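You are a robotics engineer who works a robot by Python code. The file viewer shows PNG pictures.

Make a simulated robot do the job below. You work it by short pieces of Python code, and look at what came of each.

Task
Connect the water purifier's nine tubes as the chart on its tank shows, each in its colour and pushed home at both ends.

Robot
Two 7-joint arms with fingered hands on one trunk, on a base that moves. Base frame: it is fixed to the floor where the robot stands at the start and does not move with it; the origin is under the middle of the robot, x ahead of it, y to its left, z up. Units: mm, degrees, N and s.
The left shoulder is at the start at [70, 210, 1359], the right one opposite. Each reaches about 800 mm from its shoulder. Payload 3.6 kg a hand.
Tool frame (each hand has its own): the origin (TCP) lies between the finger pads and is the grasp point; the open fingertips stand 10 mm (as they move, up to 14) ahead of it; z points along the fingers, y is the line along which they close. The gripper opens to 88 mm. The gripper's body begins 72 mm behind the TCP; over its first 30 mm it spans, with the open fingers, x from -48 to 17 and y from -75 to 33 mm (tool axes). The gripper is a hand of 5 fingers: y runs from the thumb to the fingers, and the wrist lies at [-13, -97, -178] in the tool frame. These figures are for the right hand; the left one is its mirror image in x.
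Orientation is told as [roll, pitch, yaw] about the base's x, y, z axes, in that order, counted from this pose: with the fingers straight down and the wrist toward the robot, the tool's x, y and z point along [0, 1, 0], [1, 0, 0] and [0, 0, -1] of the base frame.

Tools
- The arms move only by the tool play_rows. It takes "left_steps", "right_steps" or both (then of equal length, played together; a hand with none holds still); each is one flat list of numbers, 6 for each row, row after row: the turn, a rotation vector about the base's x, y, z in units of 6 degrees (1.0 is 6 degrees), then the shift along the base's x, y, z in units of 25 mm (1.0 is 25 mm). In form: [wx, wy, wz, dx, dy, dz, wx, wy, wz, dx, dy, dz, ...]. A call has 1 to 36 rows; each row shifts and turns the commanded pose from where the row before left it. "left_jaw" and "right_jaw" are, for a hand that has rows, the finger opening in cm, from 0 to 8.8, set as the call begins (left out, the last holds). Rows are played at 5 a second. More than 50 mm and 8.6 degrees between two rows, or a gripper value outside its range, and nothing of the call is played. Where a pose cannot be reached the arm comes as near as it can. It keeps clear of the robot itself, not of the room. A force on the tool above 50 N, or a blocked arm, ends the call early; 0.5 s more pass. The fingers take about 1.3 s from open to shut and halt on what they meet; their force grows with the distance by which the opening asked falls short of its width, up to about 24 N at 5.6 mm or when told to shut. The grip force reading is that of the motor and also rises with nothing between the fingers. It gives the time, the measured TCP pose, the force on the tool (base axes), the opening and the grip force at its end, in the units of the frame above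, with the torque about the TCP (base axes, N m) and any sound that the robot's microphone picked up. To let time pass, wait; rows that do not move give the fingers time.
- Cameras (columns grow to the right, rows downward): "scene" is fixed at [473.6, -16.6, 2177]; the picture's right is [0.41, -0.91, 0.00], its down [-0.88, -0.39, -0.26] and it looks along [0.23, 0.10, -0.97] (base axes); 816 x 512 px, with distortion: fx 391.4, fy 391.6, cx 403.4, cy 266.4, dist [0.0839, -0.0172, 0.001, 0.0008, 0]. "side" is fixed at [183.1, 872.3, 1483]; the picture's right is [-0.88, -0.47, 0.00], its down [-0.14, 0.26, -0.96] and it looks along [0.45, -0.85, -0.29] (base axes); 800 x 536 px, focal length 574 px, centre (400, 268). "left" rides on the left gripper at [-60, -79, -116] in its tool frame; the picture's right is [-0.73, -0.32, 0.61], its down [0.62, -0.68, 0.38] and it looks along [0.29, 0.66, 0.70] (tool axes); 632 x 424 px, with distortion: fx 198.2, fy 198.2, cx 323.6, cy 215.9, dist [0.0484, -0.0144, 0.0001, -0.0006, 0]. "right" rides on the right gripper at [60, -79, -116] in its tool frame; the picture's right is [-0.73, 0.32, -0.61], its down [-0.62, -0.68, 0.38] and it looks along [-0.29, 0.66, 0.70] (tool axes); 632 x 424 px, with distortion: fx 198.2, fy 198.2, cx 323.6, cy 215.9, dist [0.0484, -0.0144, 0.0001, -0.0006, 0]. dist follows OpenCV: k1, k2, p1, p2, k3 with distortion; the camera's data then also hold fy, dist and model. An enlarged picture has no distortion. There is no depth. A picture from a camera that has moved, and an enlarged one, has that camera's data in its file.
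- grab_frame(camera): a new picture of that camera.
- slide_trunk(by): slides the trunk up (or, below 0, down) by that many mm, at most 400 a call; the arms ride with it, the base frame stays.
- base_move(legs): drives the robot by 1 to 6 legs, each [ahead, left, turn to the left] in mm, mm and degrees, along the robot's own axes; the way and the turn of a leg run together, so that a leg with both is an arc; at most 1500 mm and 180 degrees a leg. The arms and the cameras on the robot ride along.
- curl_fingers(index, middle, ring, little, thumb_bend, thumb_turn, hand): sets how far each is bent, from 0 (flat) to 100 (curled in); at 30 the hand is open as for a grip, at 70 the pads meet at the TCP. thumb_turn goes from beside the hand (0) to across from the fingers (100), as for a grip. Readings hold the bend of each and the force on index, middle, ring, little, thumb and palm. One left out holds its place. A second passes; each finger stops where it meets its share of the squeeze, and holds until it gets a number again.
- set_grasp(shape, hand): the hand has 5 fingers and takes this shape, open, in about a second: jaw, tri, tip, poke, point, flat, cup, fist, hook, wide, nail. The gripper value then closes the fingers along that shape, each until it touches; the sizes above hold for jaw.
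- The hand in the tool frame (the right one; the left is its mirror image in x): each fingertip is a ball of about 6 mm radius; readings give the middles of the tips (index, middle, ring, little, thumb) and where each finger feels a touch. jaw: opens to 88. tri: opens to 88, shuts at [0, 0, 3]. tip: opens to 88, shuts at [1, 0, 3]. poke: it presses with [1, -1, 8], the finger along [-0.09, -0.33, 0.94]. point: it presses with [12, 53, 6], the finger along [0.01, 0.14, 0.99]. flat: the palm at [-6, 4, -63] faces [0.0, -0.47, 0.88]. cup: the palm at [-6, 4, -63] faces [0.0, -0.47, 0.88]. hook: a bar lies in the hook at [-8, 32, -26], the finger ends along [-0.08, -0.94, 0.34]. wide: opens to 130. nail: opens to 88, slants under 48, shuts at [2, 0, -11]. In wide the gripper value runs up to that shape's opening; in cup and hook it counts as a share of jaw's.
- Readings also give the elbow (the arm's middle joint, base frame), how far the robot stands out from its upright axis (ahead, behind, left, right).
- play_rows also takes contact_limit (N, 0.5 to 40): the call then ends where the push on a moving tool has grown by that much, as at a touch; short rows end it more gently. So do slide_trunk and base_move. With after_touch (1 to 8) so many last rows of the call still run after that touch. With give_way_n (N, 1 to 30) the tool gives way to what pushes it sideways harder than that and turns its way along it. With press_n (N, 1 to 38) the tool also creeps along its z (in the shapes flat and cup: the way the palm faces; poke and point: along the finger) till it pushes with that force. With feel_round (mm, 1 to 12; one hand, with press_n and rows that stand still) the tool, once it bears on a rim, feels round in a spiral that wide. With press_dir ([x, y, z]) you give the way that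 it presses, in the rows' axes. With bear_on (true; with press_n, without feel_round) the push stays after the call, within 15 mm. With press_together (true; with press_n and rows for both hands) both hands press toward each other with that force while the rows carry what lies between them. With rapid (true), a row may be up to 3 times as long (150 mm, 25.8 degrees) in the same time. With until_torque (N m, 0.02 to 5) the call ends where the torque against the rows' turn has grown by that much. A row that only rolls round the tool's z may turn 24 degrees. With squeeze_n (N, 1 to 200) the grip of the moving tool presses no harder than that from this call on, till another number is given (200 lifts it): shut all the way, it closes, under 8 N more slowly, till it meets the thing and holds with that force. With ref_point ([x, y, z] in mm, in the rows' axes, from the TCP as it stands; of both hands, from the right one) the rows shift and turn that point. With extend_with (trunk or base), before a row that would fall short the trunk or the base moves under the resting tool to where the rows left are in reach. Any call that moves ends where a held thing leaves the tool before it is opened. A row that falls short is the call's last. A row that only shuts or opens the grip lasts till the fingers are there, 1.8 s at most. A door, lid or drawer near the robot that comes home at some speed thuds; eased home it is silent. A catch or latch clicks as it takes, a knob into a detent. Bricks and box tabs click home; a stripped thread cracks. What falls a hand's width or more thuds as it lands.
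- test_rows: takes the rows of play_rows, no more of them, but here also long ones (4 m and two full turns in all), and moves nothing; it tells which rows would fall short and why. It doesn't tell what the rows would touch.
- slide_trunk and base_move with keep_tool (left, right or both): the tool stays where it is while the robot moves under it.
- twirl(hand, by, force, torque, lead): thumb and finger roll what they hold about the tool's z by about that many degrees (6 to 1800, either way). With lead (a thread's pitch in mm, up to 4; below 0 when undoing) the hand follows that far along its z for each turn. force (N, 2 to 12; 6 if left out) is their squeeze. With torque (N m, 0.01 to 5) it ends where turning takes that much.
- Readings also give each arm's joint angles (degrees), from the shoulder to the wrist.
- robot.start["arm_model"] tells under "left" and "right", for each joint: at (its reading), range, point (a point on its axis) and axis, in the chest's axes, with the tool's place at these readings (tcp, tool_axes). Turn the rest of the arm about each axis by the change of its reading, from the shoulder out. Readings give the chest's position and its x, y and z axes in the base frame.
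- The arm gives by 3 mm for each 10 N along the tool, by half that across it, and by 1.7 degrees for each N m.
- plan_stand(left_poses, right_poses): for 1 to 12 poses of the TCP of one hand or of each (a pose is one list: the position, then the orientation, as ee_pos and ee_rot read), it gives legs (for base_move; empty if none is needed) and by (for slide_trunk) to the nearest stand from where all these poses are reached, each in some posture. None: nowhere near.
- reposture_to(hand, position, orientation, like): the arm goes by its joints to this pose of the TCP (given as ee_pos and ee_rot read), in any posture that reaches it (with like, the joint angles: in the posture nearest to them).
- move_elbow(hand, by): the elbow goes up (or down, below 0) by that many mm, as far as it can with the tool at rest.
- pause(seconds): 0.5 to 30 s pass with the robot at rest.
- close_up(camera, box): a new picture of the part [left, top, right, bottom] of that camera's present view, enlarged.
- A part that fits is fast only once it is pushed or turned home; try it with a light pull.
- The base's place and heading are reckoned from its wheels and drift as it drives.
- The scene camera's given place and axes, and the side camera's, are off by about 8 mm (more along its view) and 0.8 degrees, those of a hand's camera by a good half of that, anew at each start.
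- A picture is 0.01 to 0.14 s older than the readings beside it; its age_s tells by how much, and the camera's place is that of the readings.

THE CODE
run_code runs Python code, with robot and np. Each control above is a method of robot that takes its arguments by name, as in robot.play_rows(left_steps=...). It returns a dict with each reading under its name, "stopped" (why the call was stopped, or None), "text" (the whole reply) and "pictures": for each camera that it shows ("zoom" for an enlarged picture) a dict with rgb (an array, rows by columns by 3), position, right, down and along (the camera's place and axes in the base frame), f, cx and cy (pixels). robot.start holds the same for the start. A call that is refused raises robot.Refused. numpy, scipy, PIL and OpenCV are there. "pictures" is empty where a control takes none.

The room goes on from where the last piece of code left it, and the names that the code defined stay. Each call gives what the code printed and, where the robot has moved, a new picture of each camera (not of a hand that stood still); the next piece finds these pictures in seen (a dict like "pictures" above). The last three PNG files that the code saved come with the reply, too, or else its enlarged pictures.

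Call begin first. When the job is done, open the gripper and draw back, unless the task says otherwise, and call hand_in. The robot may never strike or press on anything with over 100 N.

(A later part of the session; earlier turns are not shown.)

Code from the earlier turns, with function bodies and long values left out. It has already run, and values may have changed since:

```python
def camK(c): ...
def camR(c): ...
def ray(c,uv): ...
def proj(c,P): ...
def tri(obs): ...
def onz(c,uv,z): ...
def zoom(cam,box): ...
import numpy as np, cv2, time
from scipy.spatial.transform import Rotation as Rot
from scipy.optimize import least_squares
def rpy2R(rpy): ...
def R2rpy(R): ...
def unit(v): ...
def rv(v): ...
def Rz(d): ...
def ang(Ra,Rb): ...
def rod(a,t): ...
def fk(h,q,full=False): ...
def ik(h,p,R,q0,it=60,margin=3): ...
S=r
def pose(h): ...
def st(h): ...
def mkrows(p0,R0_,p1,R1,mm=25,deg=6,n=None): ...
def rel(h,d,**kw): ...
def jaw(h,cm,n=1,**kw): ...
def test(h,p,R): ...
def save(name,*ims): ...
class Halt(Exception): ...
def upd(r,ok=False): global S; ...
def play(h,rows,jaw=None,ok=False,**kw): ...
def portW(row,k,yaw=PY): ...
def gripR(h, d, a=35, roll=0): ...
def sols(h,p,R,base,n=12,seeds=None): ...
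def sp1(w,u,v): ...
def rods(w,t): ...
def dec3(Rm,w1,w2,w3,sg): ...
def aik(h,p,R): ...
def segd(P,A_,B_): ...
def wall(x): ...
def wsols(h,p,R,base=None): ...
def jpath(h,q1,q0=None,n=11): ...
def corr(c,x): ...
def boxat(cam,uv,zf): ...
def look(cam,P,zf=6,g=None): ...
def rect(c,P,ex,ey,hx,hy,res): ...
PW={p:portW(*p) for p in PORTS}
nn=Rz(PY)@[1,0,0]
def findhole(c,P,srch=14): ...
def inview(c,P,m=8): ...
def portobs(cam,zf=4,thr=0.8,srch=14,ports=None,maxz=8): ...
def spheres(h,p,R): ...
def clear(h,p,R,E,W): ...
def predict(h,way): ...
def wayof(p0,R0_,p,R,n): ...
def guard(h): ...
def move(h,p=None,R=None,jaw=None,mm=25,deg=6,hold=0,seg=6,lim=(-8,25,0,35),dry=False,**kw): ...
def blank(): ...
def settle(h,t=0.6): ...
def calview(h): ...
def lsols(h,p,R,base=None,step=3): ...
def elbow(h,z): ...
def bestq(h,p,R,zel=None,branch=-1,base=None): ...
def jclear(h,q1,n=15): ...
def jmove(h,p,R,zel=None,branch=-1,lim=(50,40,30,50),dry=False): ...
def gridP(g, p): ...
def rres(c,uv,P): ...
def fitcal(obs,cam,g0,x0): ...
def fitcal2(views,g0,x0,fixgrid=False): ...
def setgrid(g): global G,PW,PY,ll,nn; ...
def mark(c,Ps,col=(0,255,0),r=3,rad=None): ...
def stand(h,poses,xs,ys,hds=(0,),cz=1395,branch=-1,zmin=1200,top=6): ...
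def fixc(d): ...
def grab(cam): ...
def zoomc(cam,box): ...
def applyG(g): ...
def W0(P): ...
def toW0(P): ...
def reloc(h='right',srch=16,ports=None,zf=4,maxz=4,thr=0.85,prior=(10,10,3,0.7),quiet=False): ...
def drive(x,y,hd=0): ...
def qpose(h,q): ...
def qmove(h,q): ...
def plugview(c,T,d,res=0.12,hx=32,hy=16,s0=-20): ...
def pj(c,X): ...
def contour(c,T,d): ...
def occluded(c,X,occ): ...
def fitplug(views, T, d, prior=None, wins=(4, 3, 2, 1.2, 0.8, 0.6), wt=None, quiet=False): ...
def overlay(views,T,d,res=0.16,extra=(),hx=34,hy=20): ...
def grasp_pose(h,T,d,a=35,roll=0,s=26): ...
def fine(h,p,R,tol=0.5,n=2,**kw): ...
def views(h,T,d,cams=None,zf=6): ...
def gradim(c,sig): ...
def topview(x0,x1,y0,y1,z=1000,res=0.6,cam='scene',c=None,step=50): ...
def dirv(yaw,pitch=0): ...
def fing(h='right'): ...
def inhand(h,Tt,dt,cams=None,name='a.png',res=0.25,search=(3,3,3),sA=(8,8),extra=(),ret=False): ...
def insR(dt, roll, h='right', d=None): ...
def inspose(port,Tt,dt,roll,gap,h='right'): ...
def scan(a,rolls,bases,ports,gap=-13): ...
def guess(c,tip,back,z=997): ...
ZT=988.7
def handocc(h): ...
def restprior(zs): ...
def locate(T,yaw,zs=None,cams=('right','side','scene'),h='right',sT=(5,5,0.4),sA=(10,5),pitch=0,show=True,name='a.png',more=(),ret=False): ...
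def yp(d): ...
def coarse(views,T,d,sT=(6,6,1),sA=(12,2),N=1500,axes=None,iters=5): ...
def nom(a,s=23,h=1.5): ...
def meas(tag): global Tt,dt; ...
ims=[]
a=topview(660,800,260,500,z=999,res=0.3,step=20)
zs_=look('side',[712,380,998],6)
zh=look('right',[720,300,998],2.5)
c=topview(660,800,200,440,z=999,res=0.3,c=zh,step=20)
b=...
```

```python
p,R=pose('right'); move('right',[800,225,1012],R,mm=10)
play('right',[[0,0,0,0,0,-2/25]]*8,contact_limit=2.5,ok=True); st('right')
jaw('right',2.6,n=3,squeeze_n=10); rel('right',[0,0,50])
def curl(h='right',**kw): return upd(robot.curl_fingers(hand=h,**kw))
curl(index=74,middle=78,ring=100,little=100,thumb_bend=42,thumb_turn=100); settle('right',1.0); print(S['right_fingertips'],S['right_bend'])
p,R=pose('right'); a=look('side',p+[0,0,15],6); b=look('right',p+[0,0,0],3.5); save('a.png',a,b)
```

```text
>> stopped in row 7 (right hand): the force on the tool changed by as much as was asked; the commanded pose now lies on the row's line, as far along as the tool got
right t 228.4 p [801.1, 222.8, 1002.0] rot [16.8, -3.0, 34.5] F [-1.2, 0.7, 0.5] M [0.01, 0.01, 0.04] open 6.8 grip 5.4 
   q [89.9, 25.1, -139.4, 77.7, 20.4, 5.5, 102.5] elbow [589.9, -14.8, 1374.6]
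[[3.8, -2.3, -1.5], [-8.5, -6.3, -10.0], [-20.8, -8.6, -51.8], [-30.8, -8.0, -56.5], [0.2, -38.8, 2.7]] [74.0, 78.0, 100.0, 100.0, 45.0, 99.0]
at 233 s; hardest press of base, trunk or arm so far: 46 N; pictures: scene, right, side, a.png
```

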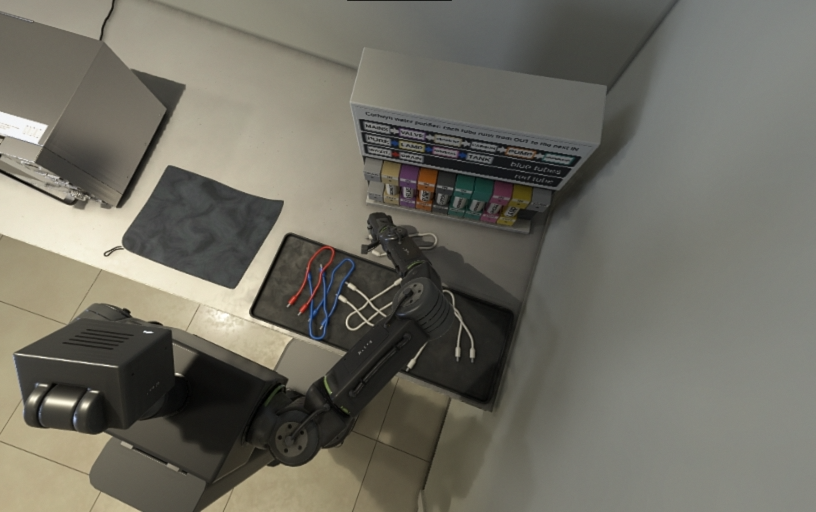

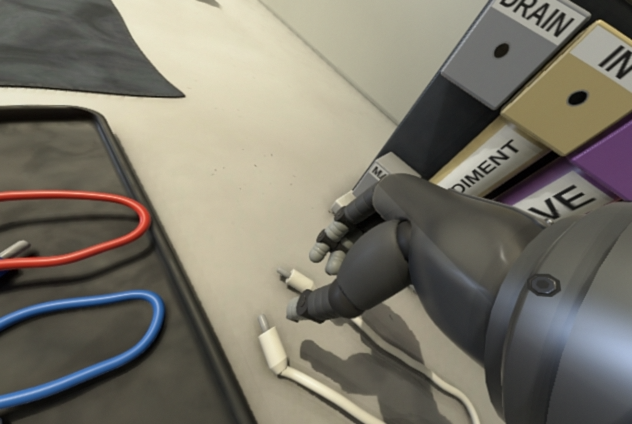

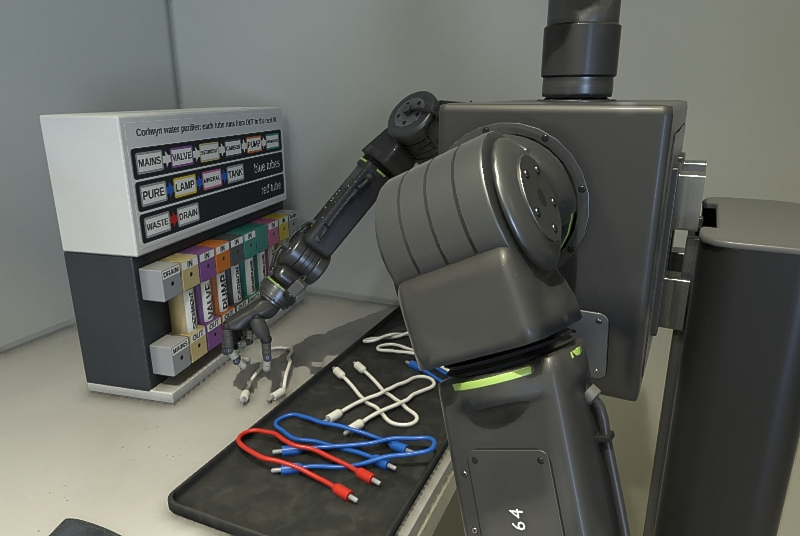

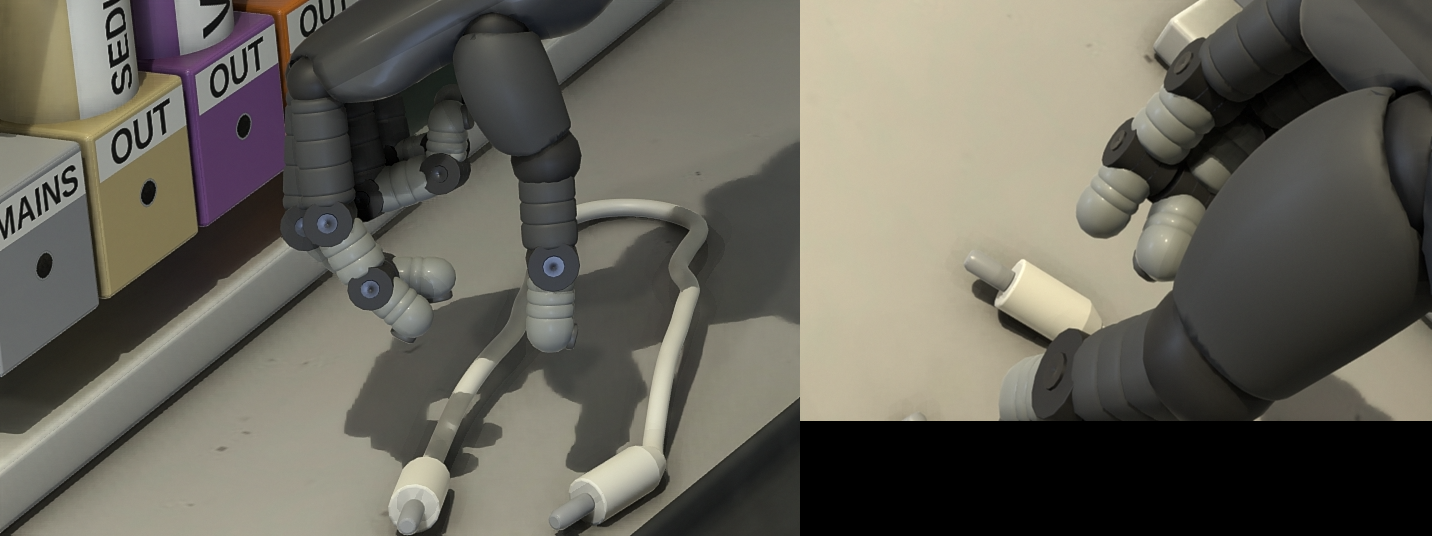

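```python
I_=np.array([3.8,-2.3,-1.5]); M_=np.array([-8.8,-6.3,-9.8]); TH_=np.array([0,-29,2.7])
DT=unit(I_-M_); CT=TH_-(I_+M_)/2; CT=unit(CT-DT*(CT@DT)); UT=np.cross(DT,CT); PC=(I_+M_)/2+13*CT
print(DT,CT,UT,PC)
def gripF(d,roll=0,dt=None):
    dt=DT if dt is None else unit(dt); ut=unit(UT-dt*(UT@dt)); d=unit(d); u=rod(d,np.radians(roll))@unit(np.array([0,0,1.])-d*d[2])
    return np.array([d,u,np.cross(d,u)]).T@np.array([dt,ut,np.cross(dt,ut)])
g=grab('right'); t,yw=guess(g,(279,270),(312,291),999); print(t,yw)
T1,d1,v=locate(t,yw,ZT,pitch=8,ret=True,name='b.png')
yw=yp(d1)[0]; Rg=gripF(dirv(yw),-3); C=T1-d1*26; pg=C-Rg@(PC+CT*3.5)
move('right',pg+[0,0,35]-dirv(yw)*10,Rg,dry=True)
move('right',pg+[0,0,35]-dirv(yw)*10,Rg,seg=12); settle('right'); st('right')
T1,d1=locate(T1,yp(d1)[0],ZT,pitch=yp(d1)[1],sT=None,more=v[:1])
```

```text
[0.81 0.26 0.53] [ 0.09 -0.94  0.32] [ 0.58 -0.21 -0.79] [ -1.31 -16.58  -1.54]
[789.36 241.36 999.  ] 119.2304832833599
fit T [ 788.15  241.39 1001.86] d [-0.57  0.81  0.18] yaw 125.1 pitch 10.3 ['right 33/55/77', 'side 58/63/64', 'scene 27/32/77']
clear [ 25.61  86.78   2.91 233.05] margin 1 [  76.74    5.53 -146.     20.27   10.19   66.65  128.89] [ 596.15   84.94 1304.67] every row is in reach
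right t 235.6 p [821.2, 228.0, 1028.0] rot [35.8, 8.8, 50.2] F [-0.3, 0.7, 0.5] M [0.0, -0.03, -0.04] open 22.2 grip 0.1 
   q [78.3, 7.8, -142.3, 25.7, 6.5, 63.6, 129.0] elbow [600.8, 75.3, 1314.9]
fit T [788.82 243.29 998.92] d [-0.55  0.83  0.1 ] yaw 123.3 pitch 5.5 ['right 58/58/77', 'right 57/61/75', 'side 10/53/64', 'scene 20/48/77']
at 236 s; hardest press of base, trunk or arm so far: 46 N; pictures: scene, right, side, b.png, a.png
```

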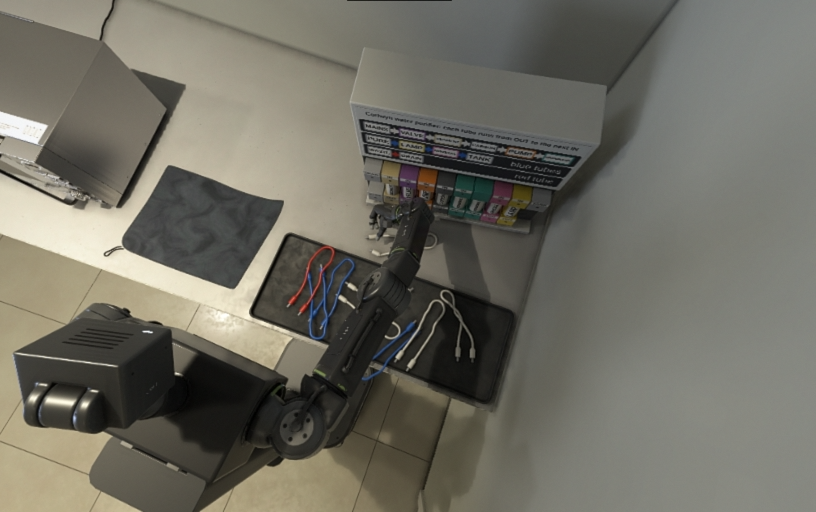

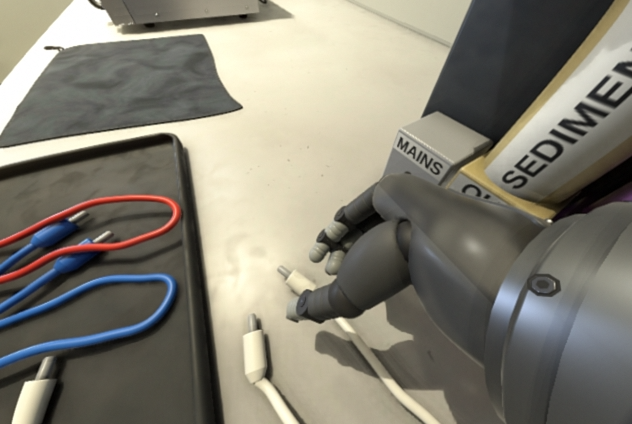

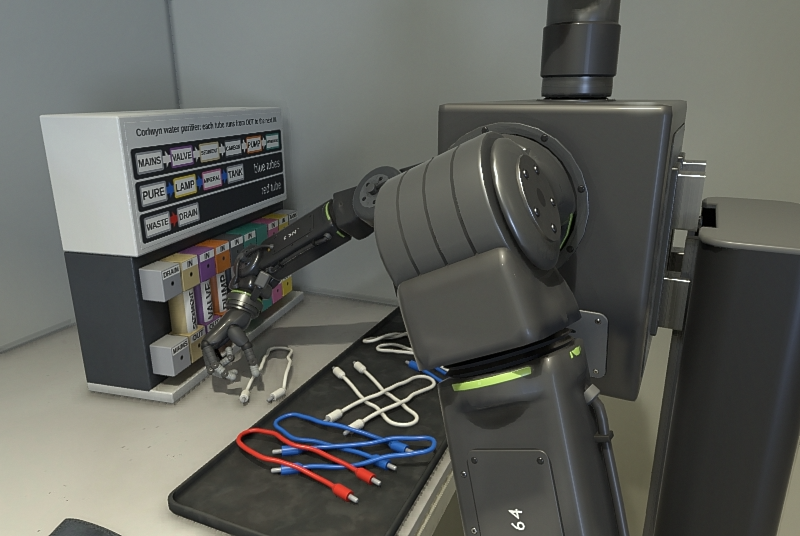

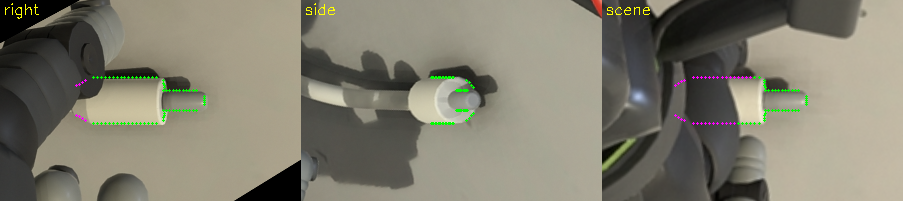

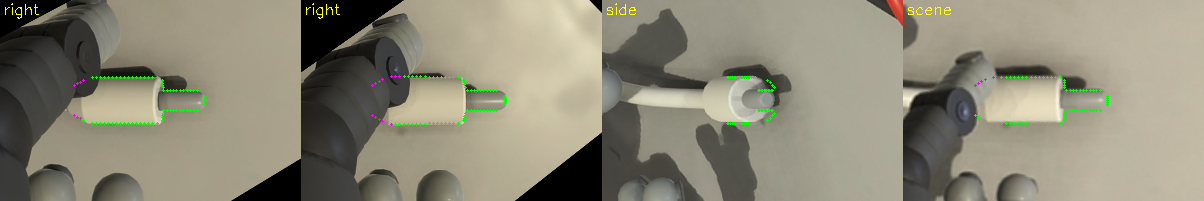

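```python
yw=yp(d1)[0]; Rg=gripF(dirv(yw),-6); C=T1-d1*26.5; pg=C-Rg@(PC+CT*3)
move('right',pg+[0,0,13],Rg,mm=12,lim=(-8,25,2,35)); settle('right'); e=pg+[0,0,13]-pose('right')[0]; print(e)
play('right',[[0,0,0,e[0]/25*0.7,e[1]/25*0.7,-5/25]]+[[0,0,0,0,0,-1.5/25]]*9,contact_limit=2.5,ok=True); st('right'); fing()
p,R=pose('right'); print('plug centre in grasp frame (d,c,u)',np.array([DT,CT,UT])@(R.T@(C-p)-PC))
v=views('right',T1,d1); save('b.png',overlay(v,T1,d1,res=0.25,hx=45,hy=35))
curl(thumb_bend=64); fing(); print(S['right_bend'])
```

```text
[-0.22 -1.08 -0.96]
  >> stopped in row 9 (right hand): the force on the tool changed by as much as was asked; the commanded pose now lies on the row's line, as far along as the tool got
right t 239.6 p [815.4, 236.1, 995.8] rot [35.1, 6.5, 48.1] F [-0.7, -1.1, 2.6] M [-0.02, 0.05, -0.01] open 25.5 grip 0.7 
   q [71.3, 10.4, -122.1, 25.5, -12.5, 58.8, 130.2] elbow [589.9, 68.2, 1283.7]
  tips [[3.8, -2.3, -1.5], [-8.5, -6.3, -10.0], [-1.1, -42.3, 2.0]] touch [[-6.4, -47.1, 7.5]] f [0.0, 0.1, 0.0, 0.0, 1.8, 0.1] open 25.5 grip 0.7 t 239.6
plug centre in grasp frame (d,c,u) [ 0.3   3.07 -1.48]
  tips [[3.8, -2.3, -1.5], [-8.1, -7.6, -10.2], [1.5, -28.2, 2.6]] touch [[-5.2, -12.2, -5.5], [-1.8, -28.3, 6.0]] f [0.0, 2.9, 0.0, 0.1, 8.3, 0.0] open 11.3 grip 5.7 t 240.9
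[74.0, 78.0, 100.0, 100.0, 55.0, 99.0]
at 241 s; hardest press of base, trunk or arm so far: 46 N; pictures: scene, right, side, b.png
```

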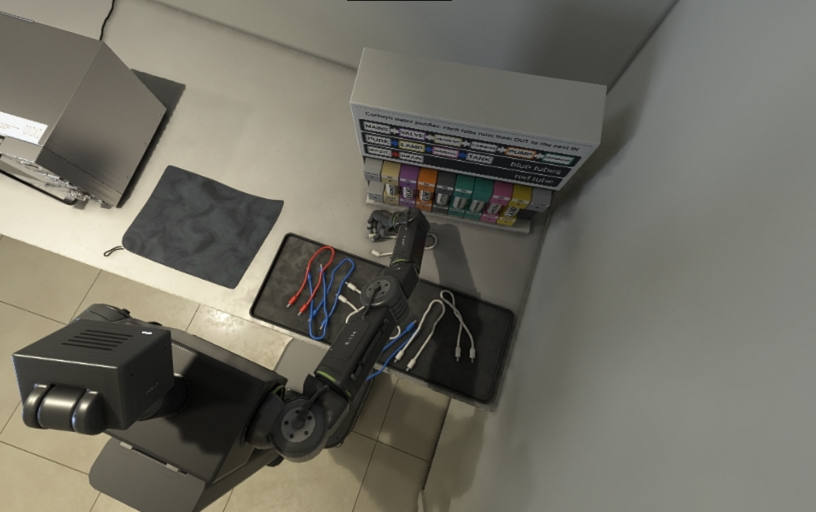

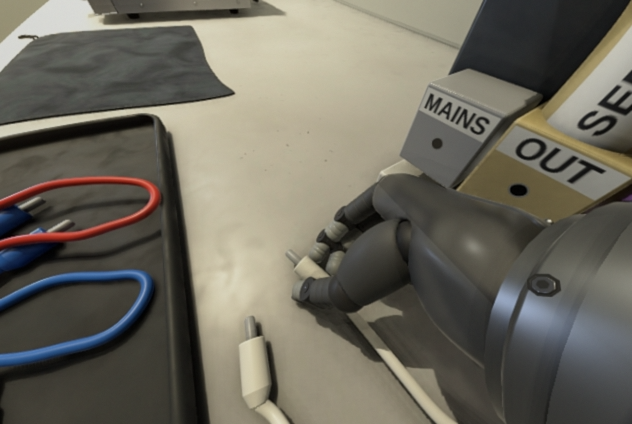

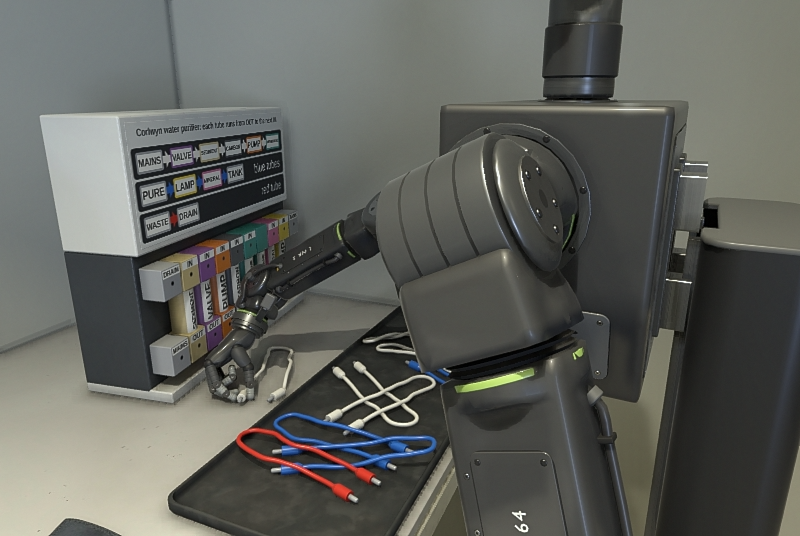

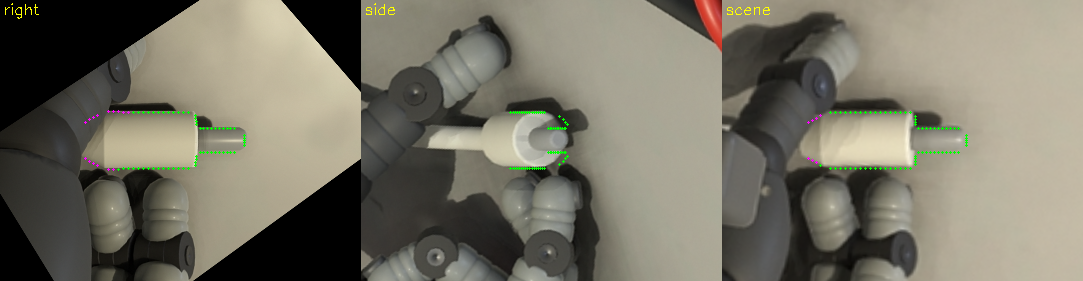

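```python
st('right'); p,R=pose('right'); a=look('side',p+R@PC,6); 
rel('right',[0,0,2]); settle('right'); fing(); st('right')
p,R=pose('right'); a2=look('side',p+R@PC,6); b=look('right',p+R@PC,6)
save('a.png',a['rgb'][120:420,250:550],a2['rgb'][120:420,250:550],b)
```

```text
right t 240.9 p [813.7, 236.6, 995.7] rot [35.1, 6.5, 48.0] F [-1.1, 0.9, 5.6] M [-0.14, 0.15, -0.06] open 11.3 grip 5.7 
   q [71.4, 10.3, -122.2, 25.4, -12.4, 59.0, 130.5] elbow [588.2, 70.9, 1286.6]
  tips [[3.8, -2.3, -1.5], [-8.2, -7.2, -10.9], [-1.0, -27.1, 3.4]] touch [[-5.8, -12.3, -7.5], [-5.7, -26.8, 4.4]] f [0.0, 4.3, 0.0, 0.1, 9.4, 0.1] open 12.0 grip 7.3 t 242.7
right t 242.7 p [814.4, 235.4, 998.2] rot [35.1, 6.5, 48.0] F [-0.5, 1.1, 4.3] M [-0.1, 0.08, -0.03] open 12.0 grip 7.3 
   q [71.9, 10.7, -122.3, 26.3, -12.5, 58.7, 130.7] elbow [591.2, 64.7, 1285.7]
at 243 s; hardest press of base, trunk or arm so far: 46 N; pictures: scene, side, a.png
```

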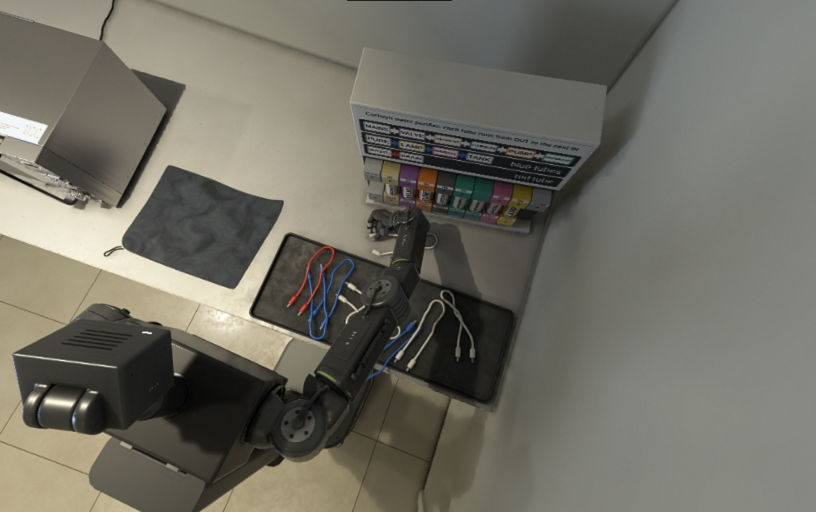

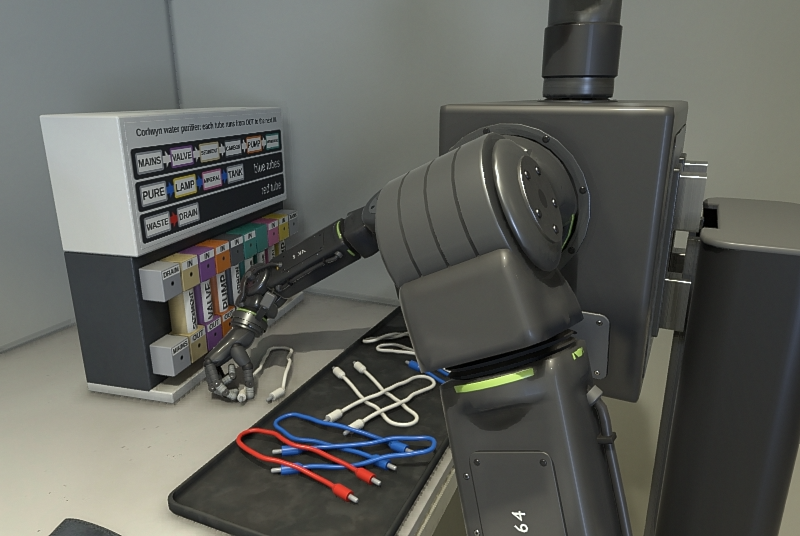

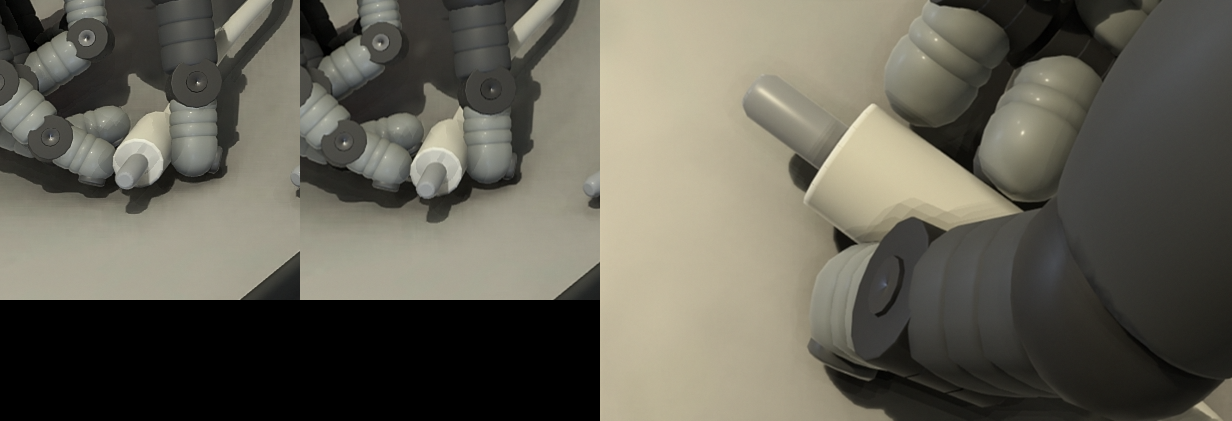

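```python
for k in range(3):
    rel('right',[0,0,2.5]); fing(); print('   F',S['right_wrist_force'],S['right_ee_pos'])
rel('right',[-4,0,15],mm=5); settle('right'); fing()
def inhand(h,Tt,dt,cams=None,name='a.png',res=0.25,search=(1.5,1.5,1.5),sA=(6,6),extra=(),ret=False,sig=(3,0.3)):
    p,R=pose(h); T=p+R@Tt; d=R@dt; v=views(h,T,d,cams); T0,d0=T,d
    if search is not None: T,d=coarse(v,T,d,search,sA,axes=R.T[[0,2,1]])
    T,d=fitplug(v,T,d,lambda T_,d_: np.r_[((T_-d_*25)-(T0-d0*25))/sig[0],(d_-d0)/sig[1]],wins=(2,1.2,0.8,0.6)); Tt=R.T@(T-p); dt=R.T@d
    s_=(Tt-PC)@dt; print('  in hand: tip',Tt,'a %.1f'%np.degrees(np.arctan2(dt[2],abs(dt[0]))),'skew %.1f'%np.degrees(np.arcsin(dt[1])),'s %.1f'%s_,'off(c,u)',np.array([CT,UT])@(Tt-dt*s_-PC))
    im=overlay(v,T,d,res=res,hx=40,hy=26,extra=extra)
    if name: save(name,im)
    return (Tt,dt,im) if ret else (Tt,dt)
Tt,dt=inhand('right',PC+DT*26-UT*1.5,DT)
```

```text
tips [[3.8, -2.3, -1.5], [-7.0, -5.6, -10.4], [-4.2, -28.3, 2.4]] touch [[-6.5, -10.9, -5.7], [-6.2, -26.1, 3.4]] f [0.0, 4.5, 0.0, 0.0, 6.3, 0.1] open 12.5 grip 5.2 t 244.1
   F [0.9, 0.8, 2.2] [816.1, 237.5, 999.8]
  tips [[3.9, -0.9, -1.0], [-7.0, -5.6, -10.4], [-1.3, -26.6, 2.9]] touch [[4.6, -6.5, 0.4], [-4.9, -11.3, -5.2], [-3.5, -22.4, 0.5]] f [0.5, 2.2, 0.0, 0.0, 2.8, 0.0] open 11.6 grip 3.2 t 245.0
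   F [0.6, -0.4, 0.9] [815.0, 235.8, 1002.6]
  tips [[3.9, -0.9, -1.0], [-7.0, -5.6, -10.4], [-1.3, -26.6, 2.9]] touch [[5.3, -6.7, 0.7], [-5.2, -11.4, -4.7], [-2.6, -22.3, 0.2]] f [0.4, 2.3, 0.1, 0.0, 2.8, 0.0] open 11.6 grip 2.6 t 245.5
   F [0.3, 0.3, -0.5] [814.9, 235.4, 1004.8]
  tips [[3.9, -0.9, -1.0], [-7.0, -5.6, -10.4], [-1.3, -26.6, 2.9]] touch [[5.6, -5.8, 1.0], [-5.3, -10.6, -5.3], [-2.6, -21.7, 0.9]] f [0.5, 2.3, 0.1, 0.1, 2.8, 0.0] open 11.5 grip 2.5 t 247.3
fit T [ 791.53  243.96 1022.  ] d [-0.47  0.87  0.17] yaw 118.2 pitch 9.8 ['right 36/40/75', 'side 45/49/64', 'scene 28/43/77']
  in hand: tip [17.2  -6.41  9.14] a 22.5 skew 18.4 s 23.3 off(c,u) [-2.13 -3.43]
at 247 s; hardest press of base, trunk or arm so far: 46 N; pictures: scene, right, side, a.png
```

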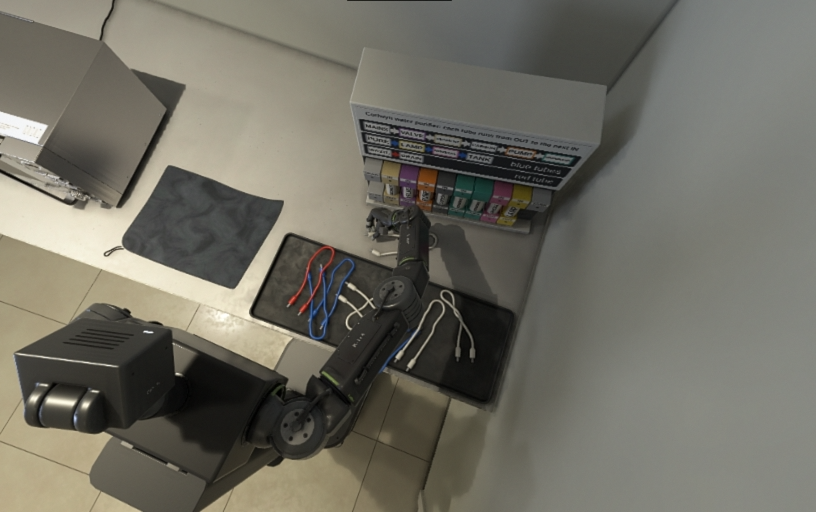

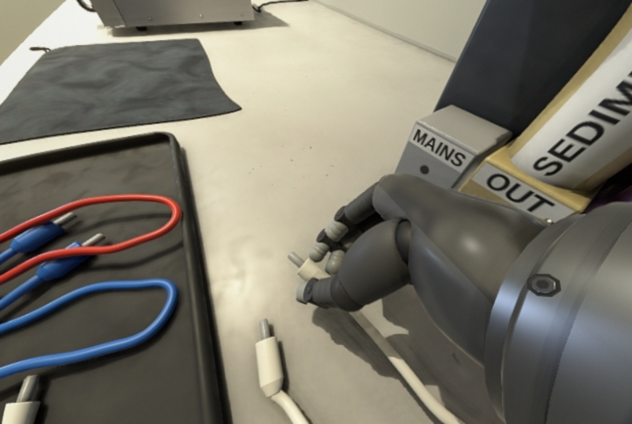

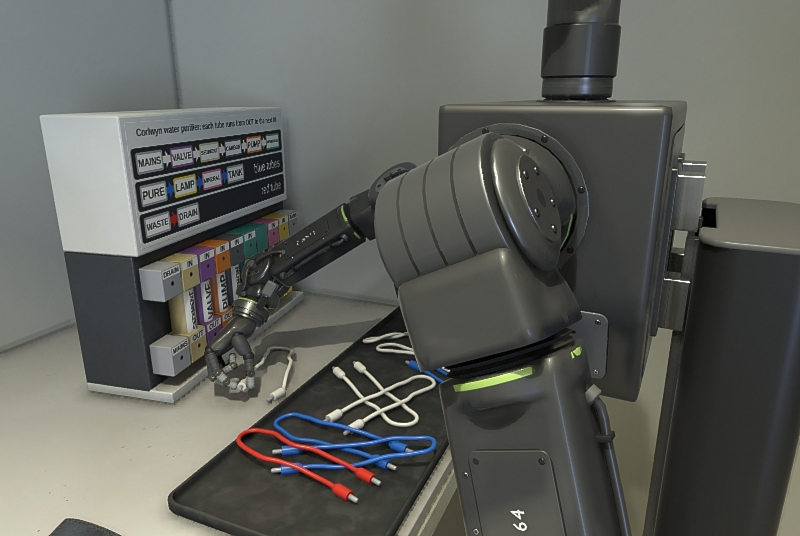

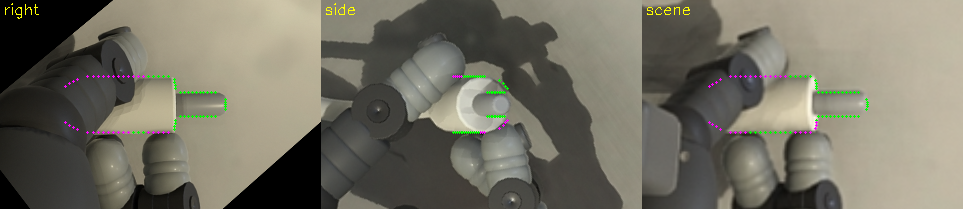

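```python
curl(thumb_bend=64); fing()
Tt,dt=inhand('right',Tt,dt)
def insF(port,Tt,dt,roll,gap):
    R=gripF(nn,roll,dt); return PW[port]-nn*gap-R@Tt,R
for roll in (-15,0,15):
    p,R=insF(('B',4),Tt,dt,roll,-13); Q,E,mg,W=wsols('right',p,R); print(roll,[(Q[k][mg[k].argmax()].round(),E[k][mg[k].argmax()].round(),round(mg[k].max())) for k in (Q[:,5]<0,Q[:,5]>0) if k.any()])
st('right')
```

```text
tips [[4.2, -2.1, -2.1], [-7.7, -4.9, -9.0], [-2.5, -24.8, 4.3]] touch [[3.8, -5.3, -0.2], [-5.7, -9.5, -4.6], [-3.8, -21.0, 1.9]] f [1.1, 6.1, 0.0, 0.0, 7.5, 0.0] open 9.7 grip 7.1 t 248.1
fit T [ 791.14  243.99 1022.35] d [-0.51  0.83  0.21] yaw 121.4 pitch 12.2 ['right 37/40/77', 'side 35/41/64', 'scene 32/35/77']
  in hand: tip [17.58 -6.77  9.03] a 20.6 skew 14.8 s 23.2 off(c,u) [-3.02 -4.12]
-15 [(array([  84.,   24., -118.,   55.,   56.,  -54.,  125.]), array([ 592.,   -5., 1354.]), 27), (array([  84.,   24., -118.,   55., -124.,   54.,  -55.]), array([ 592.,   -5., 1354.]), 27)]
0 [(array([  82.,   28., -112.,   51.,   72.,  -46.,  112.]), array([ 585.,  -21., 1349.]), 35), (array([  82.,   28., -112.,   51., -108.,   46.,  -68.]), array([ 585.,  -21., 1349.]), 35)]
15 [(array([  79.,   28., -108.,   41.,   97.,  -43.,   92.]), array([ 582.,  -23., 1337.]), 38), (array([  79.,   28., -108.,   41.,  -83.,   43.,  -88.]), array([ 582.,  -23., 1337.]), 38)]
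right t 248.1 p [810.0, 235.7, 1018.9] rot [35.1, 6.3, 48.1] F [0.2, 0.3, 0.3] M [0.04, 0.0, -0.04] open 9.7 grip 7.1 
   q [77.1, 16.1, -123.2, 39.6, -13.6, 53.1, 133.6] elbow [591.2, 38.6, 1316.6]
at 248 s; hardest press of base, trunk or arm so far: 46 N; pictures: scene, side, a.png
```

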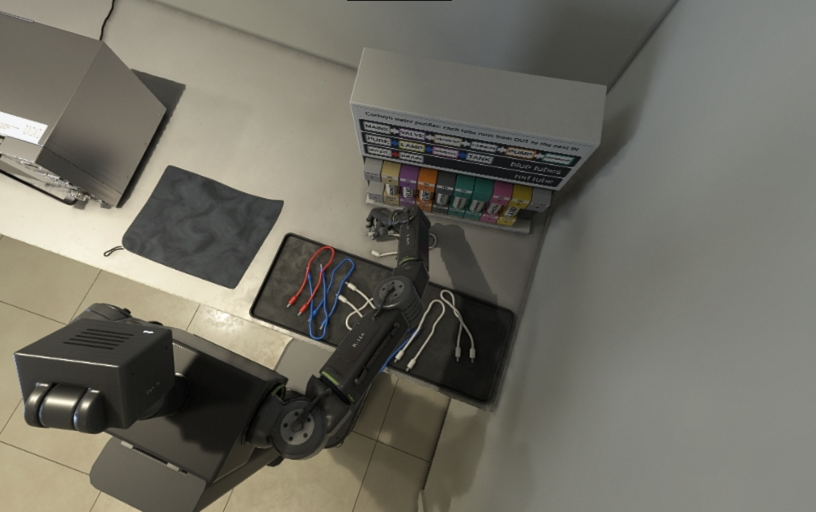

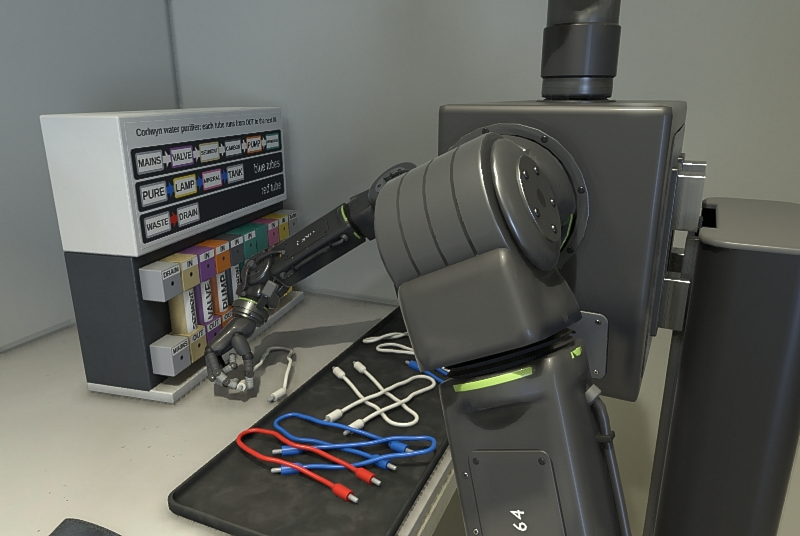

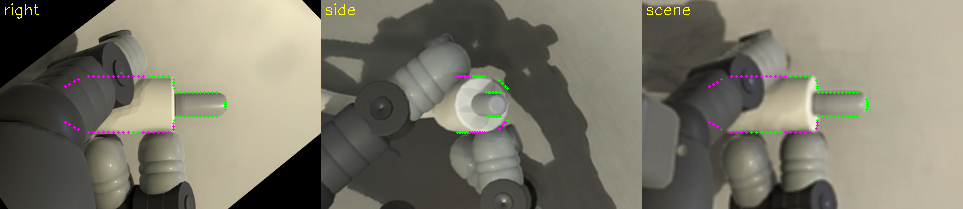

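```python
def smove(h,p=None,R=None,mm=22,deg=5.5,lim=(-8,25,0,35),via=(),dry=False,nmin=2,**kw):
    p0,R0_=pose(h); p=p0 if p is None else np.array(p,float); R=R0_ if R is None else R
    K=[(p0,R0_)]+[(np.array(a,float),b) for a,b in via]+[(p,R)]
    L=np.array([max(np.linalg.norm(K[i+1][0]-K[i][0])/mm,ang(K[i+1][1],K[i][1])/deg,1e-3) for i in range(len(K)-1)]); cs=np.r_[0,np.cumsum(L)]
    n=int(max(nmin,np.ceil(cs[-1])+(2 if cs[-1]>2 else 0))); w=np.minimum(1,np.minimum(np.arange(1,n+1),np.arange(n,0,-1))/3); ts=np.cumsum(w)/w.sum()*cs[-1]
    way=[]
    for t in ts:
        i=min(len(L)-1,np.searchsorted(cs,t,side='right')-1); f=min(1,(t-cs[i])/L[i])
        way.append((K[i][0]+(K[i+1][0]-K[i][0])*f,rv(Rot.from_matrix(K[i+1][1]@K[i][1].T).as_rotvec()*f)@K[i][1]))
    rows=[];a=K[0]
    for b in way: rows+=mkrows(a[0],a[1],b[0],b[1],n=1); a=b
    mn,mg,q,E=predict(h,way[::max(1,n//18)]+[way[-1]]); t='every row is in reach'
    if cs[-1]>0.8 or dry: t=robot.test_rows(**{h+'_steps':[float(x) for row in (rows if n<=36 else [mkrows(*([K[0]]+way)[i],*([K[0]]+way)[min(i+2,n)],n=1)[0] for i in range(0,n,2)]) for x in row]})['text'].split('\n')[0]
    if dry: print('rows',n,'clear',mn,'margin %.0f'%mg,q,E,t); return
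    if (mn<np.array(lim)).any(): raise Halt('predicted clearance %s elbow %s'%(mn,E))
    if 'every row is in reach' not in t: raise Halt(t)
    r=play(h,rows,**kw); guard(h); p1,R1=pose(h); e=np.linalg.norm(p1-p); ea=ang(R1,R)
    if e>3 or ea>1.5: print('  off target by %.1f mm %.1f deg'%(e,ea),p1-p)
    return r
p,R=insF(('B',4),Tt,dt,5,45); p0,R0_=pose('right')
via=[(p0+[-5,-30,45],gripF(dirv(100),-5,dt))]
smove('right',p,R,via=via,dry=True)
smove('right',p,R,via=via,lim=(-8,25,2,35)); settle('right',1); fing(); st('right')
reloc(ports=[('B',3),('B',4),('B',5),('B',2),('B',6)],srch=8,zf=5)
Tt,dt=inhand('right',Tt,dt,search=(2,2,2),sA=(10,8))
```

```text
rows 23 clear [ 19.64  80.1   15.7  168.93] margin 1 [ 100.05   30.92 -145.24   72.38   83.53  -29.71  129.03] [ 575.96  -46.28 1421.42] right hand would fall short: row 8, 9, 10, 11, 12, 13, 14, 15, 16, 17, 18, 19, 21 (row 8: joint 3, 7 at its end (1 is at the shoulder); short by 5.0 mm and 3.0 degrees; another posture of the arm reaches the last pose; with extend_with the robot looks for a place from which the rows are in reach)
Traceback (most recent call last):
  File "code66", line 24, in <module>
    smove('right',p,R,via=via,lim=(-8,25,2,35)); settle('right',1); fing(); st('right')
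    ~~~~~^^^^^^^^^^^^^^^^^^^^^^^^^^^^^^^^^^^^^^
  File "code66", line 17, in smove
    if 'every row is in reach' not in t: raise Halt(t)
                                         ^^^^^^^^^^^^^
Halt: right hand would fall short: row 8, 9, 10, 11, 12, 13, 14, 15, 16, 17, 18, 19, 21 (row 8: joint 3, 7 at its end (1 is at the shoulder); short by 5.0 mm and 3.0 degrees; another posture of the arm reaches the last pose; with extend_with the robot looks for a place from which the rows are in reach)
at 248 s; hardest press of base, trunk or arm so far: 46 N; pictures: scene, side
```

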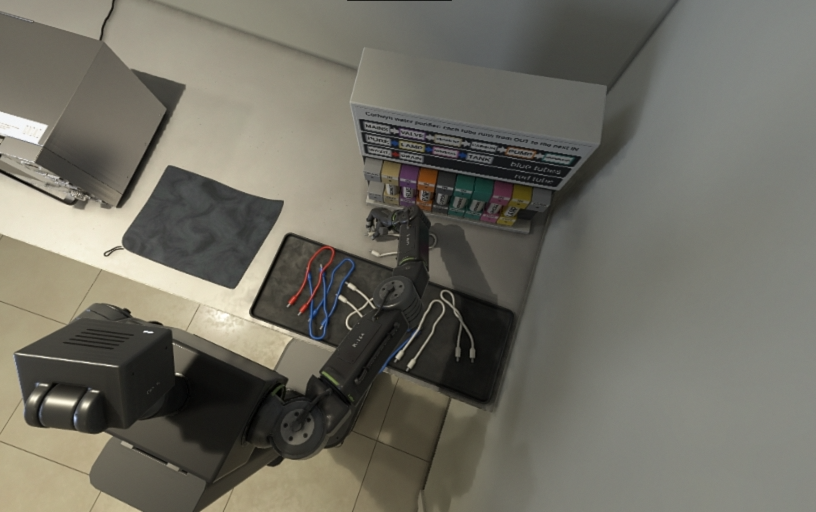

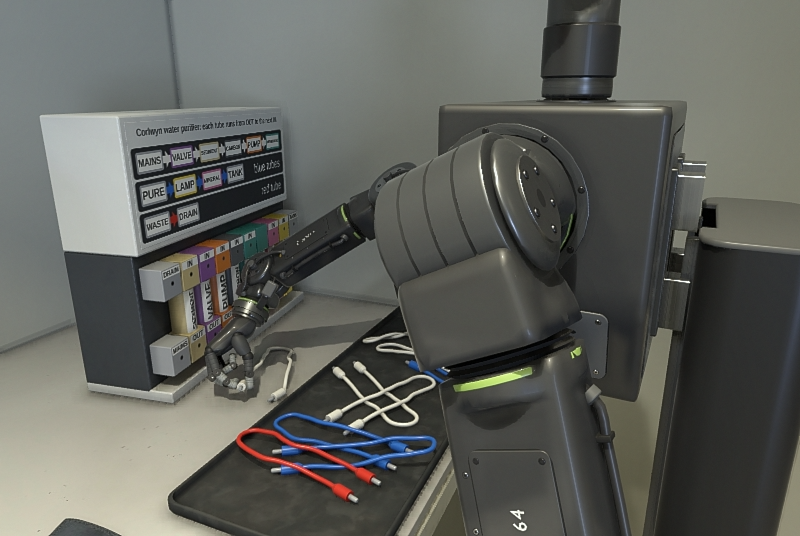

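```python
def jway(h,qs,p,R,mm=22,deg=5.5):
    q0=np.array(S[h+'_joint angles']); qs=[q0]+[np.array(q,float) for q in qs]; p0,R0_=pose(h)
    D=np.vstack([qs[0][None]]+[qs[i]+(qs[i+1]-qs[i])*np.linspace(0,1,21)[1:,None] for i in range(len(qs)-1)])
    P=[qpose(h,q) for q in D]; L=np.array([max(np.linalg.norm(P[i+1][0]-P[i][0])/mm,ang(P[i+1][1],P[i][1])/deg,np.abs(D[i+1]-D[i]).max()/9,1e-4) for i in range(len(P)-1)]); cs=np.r_[0,np.cumsum(L)]
    n=int(np.ceil(cs[-1])+2); w=np.minimum(1,np.minimum(np.arange(1,n+1),np.arange(n,0,-1))/3); ts=np.cumsum(w)/w.sum()
    e0=p0-P[0][0]; e1=p-P[-1][0]; r0=Rot.from_matrix(R0_@P[0][1].T).as_rotvec(); r1=Rot.from_matrix(R@P[-1][1].T).as_rotvec()
    c=np.array(S['chest position']); Rb=np.array(S['chest axes']).T; way=[]; mn=np.full(4,1e3)
    for t in ts:
        q=np.array([np.interp(t*cs[-1],cs,D[:,j]) for j in range(7)]); pp,RR,pts,_=fk(h,q,True)
        way.append((Rb@pp+c+e0*(1-t)+e1*t,rv(r0*(1-t)+r1*t)@Rb@RR)); mn=np.minimum(mn,clear(h,*way[-1],Rb@pts[3]+c,Rb@pts[5]+c))
    return way,mn
def runway(h,way,dry=False,**kw):
    W_=[pose(h)]+way; rows=[mkrows(*W_[i],*W_[i+1],n=1)[0] for i in range(len(way))]
    k=int(np.ceil(len(way)/36)); tr=[mkrows(*W_[i],*W_[min(i+k,len(way))],n=1)[0] for i in range(0,len(way),k)]
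    t=robot.test_rows(**{h+'_steps':[float(x) for row in tr for x in row]})['text'].split('\n')[0]
    if dry: print(len(rows),'rows',t); return
    if 'every row is in reach' not in t: raise Halt(t)
    play(h,rows,**kw); guard(h); p1,R1=pose(h); e=np.linalg.norm(p1-way[-1][0]); ea=ang(R1,way[-1][1])
    if e>3 or ea>1.5: print('  off target by %.1f mm %.1f deg'%(e,ea),p1-way[-1][0])
q1,E,mg=bestq('right',p,R,1340,-1); print(q1,E,mg)
q0=np.array(S['right_joint angles']); qm=(q0+q1)/2; qm[5]=0
for dq4,dq1 in ((0,0),(25,-8),(35,-12)):
    q=qm+[dq1,dq4*0.45,0,dq4,0,0,0]; way,mn=jway('right',[q,q1],p,R); print(q,qpose('right',q)[0],mn); runway('right',way,dry=True)
```

```text
[ 76.9   42.75 -99.32  72.3   60.8  -51.66 118.25] [ 541.41  -89.92 1337.63] 29.335227156928255
[  77.     29.43 -111.26   55.95   23.6     0.    125.93] [ 955.01  165.57 1080.69] [ 18.85  76.31 -71.03 147.67]
25 rows every row is in reach
[  69.     40.68 -111.26   80.95   23.6     0.    125.93] [ 797.91  211.11 1004.44] [ -3.09  38.77  14.22 147.67]
24 rows every row is in reach
[  65.     45.18 -111.26   90.95   23.6     0.    125.93] [723.62 228.18 990.14] [-25.44  20.27  16.13 138.35]
26 rows every row is in reach
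at 248 s; hardest press of base, trunk or arm so far: 46 N; pictures: scene, side
```

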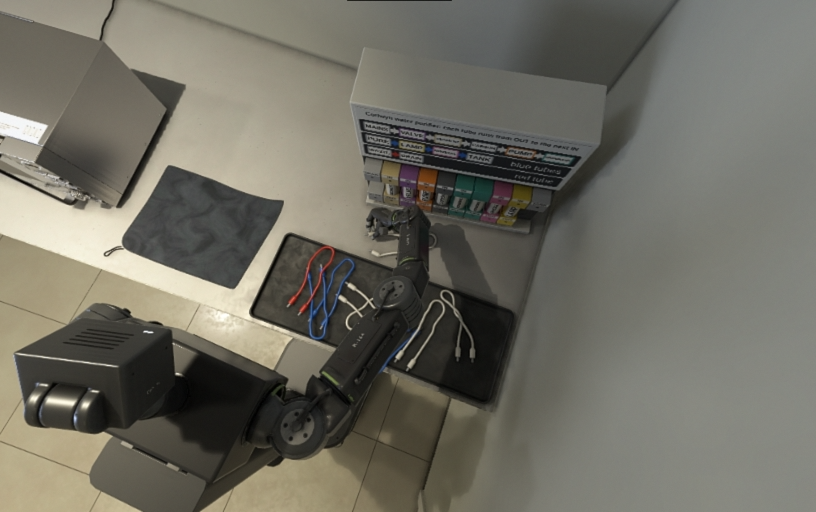

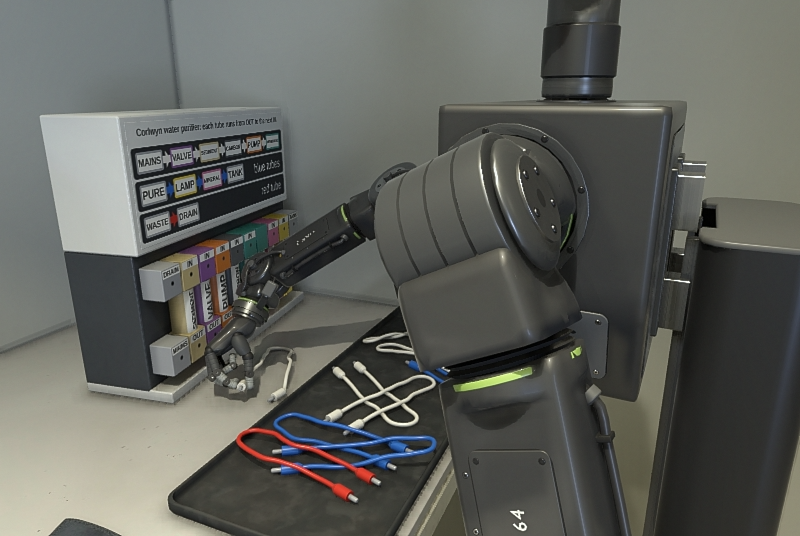

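```python
def midq(h,qm,P,fix6=True):
    f=lambda q: np.r_[(qpose(h,q)[0]-P)/2,(q-qm)/10,[(q[5]-qm[5])*(2 if fix6 else 0)]]
    return least_squares(f,qm).x
q=midq('right',qm,np.array([830,160,1070.])); way,mn=jway('right',[q,q1],p,R); print(q,mn)
if (mn>[10,25,10,50]).all():
    runway('right',way); settle('right',1); fing(); st('right')
    reloc(ports=[('B',3),('B',4),('B',5),('B',2),('B',6)],srch=8,zf=5)
    Tt,dt=inhand('right',Tt,dt,search=(2,2,2),sA=(10,8))
```

```text
[  78.72   47.65 -114.48   85.39   23.67    0.04  126.01] [ 18.06  74.68  10.4  127.31]
  >> stopped in row 21 (right hand): the held thing left the tool; the commanded pose is now the measured one
Traceback (most recent call last):
  File "code68", line 7, in <module>
    runway('right',way); settle('right',1); fing(); st('right')
    ~~~~~~^^^^^^^^^^^^^
  File "code67", line 19, in runway
    play(h,rows,**kw); guard(h); p1,R1=pose(h); e=np.linalg.norm(p1-way[-1][0]); ea=ang(R1,way[-1][1])
    ~~~~^^^^^^^^^^^^^
  File "code9", line 17, in play
    r=upd(robot.play_rows(**a,**kw),ok)
  File "code9", line 11, in upd
    if (r.get('stopped') and not ok) or bad: raise Halt(str(r.get('stopped')))
                                             ^^^^^^^^^^^^^^^^^^^^^^^^^^^^^^^^^
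Halt: stopped in row 21 (right hand): the held thing left the tool; the commanded pose is now the measured one
at 253 s; hardest press of base, trunk or arm so far: 46 N; pictures: scene, right, side
```

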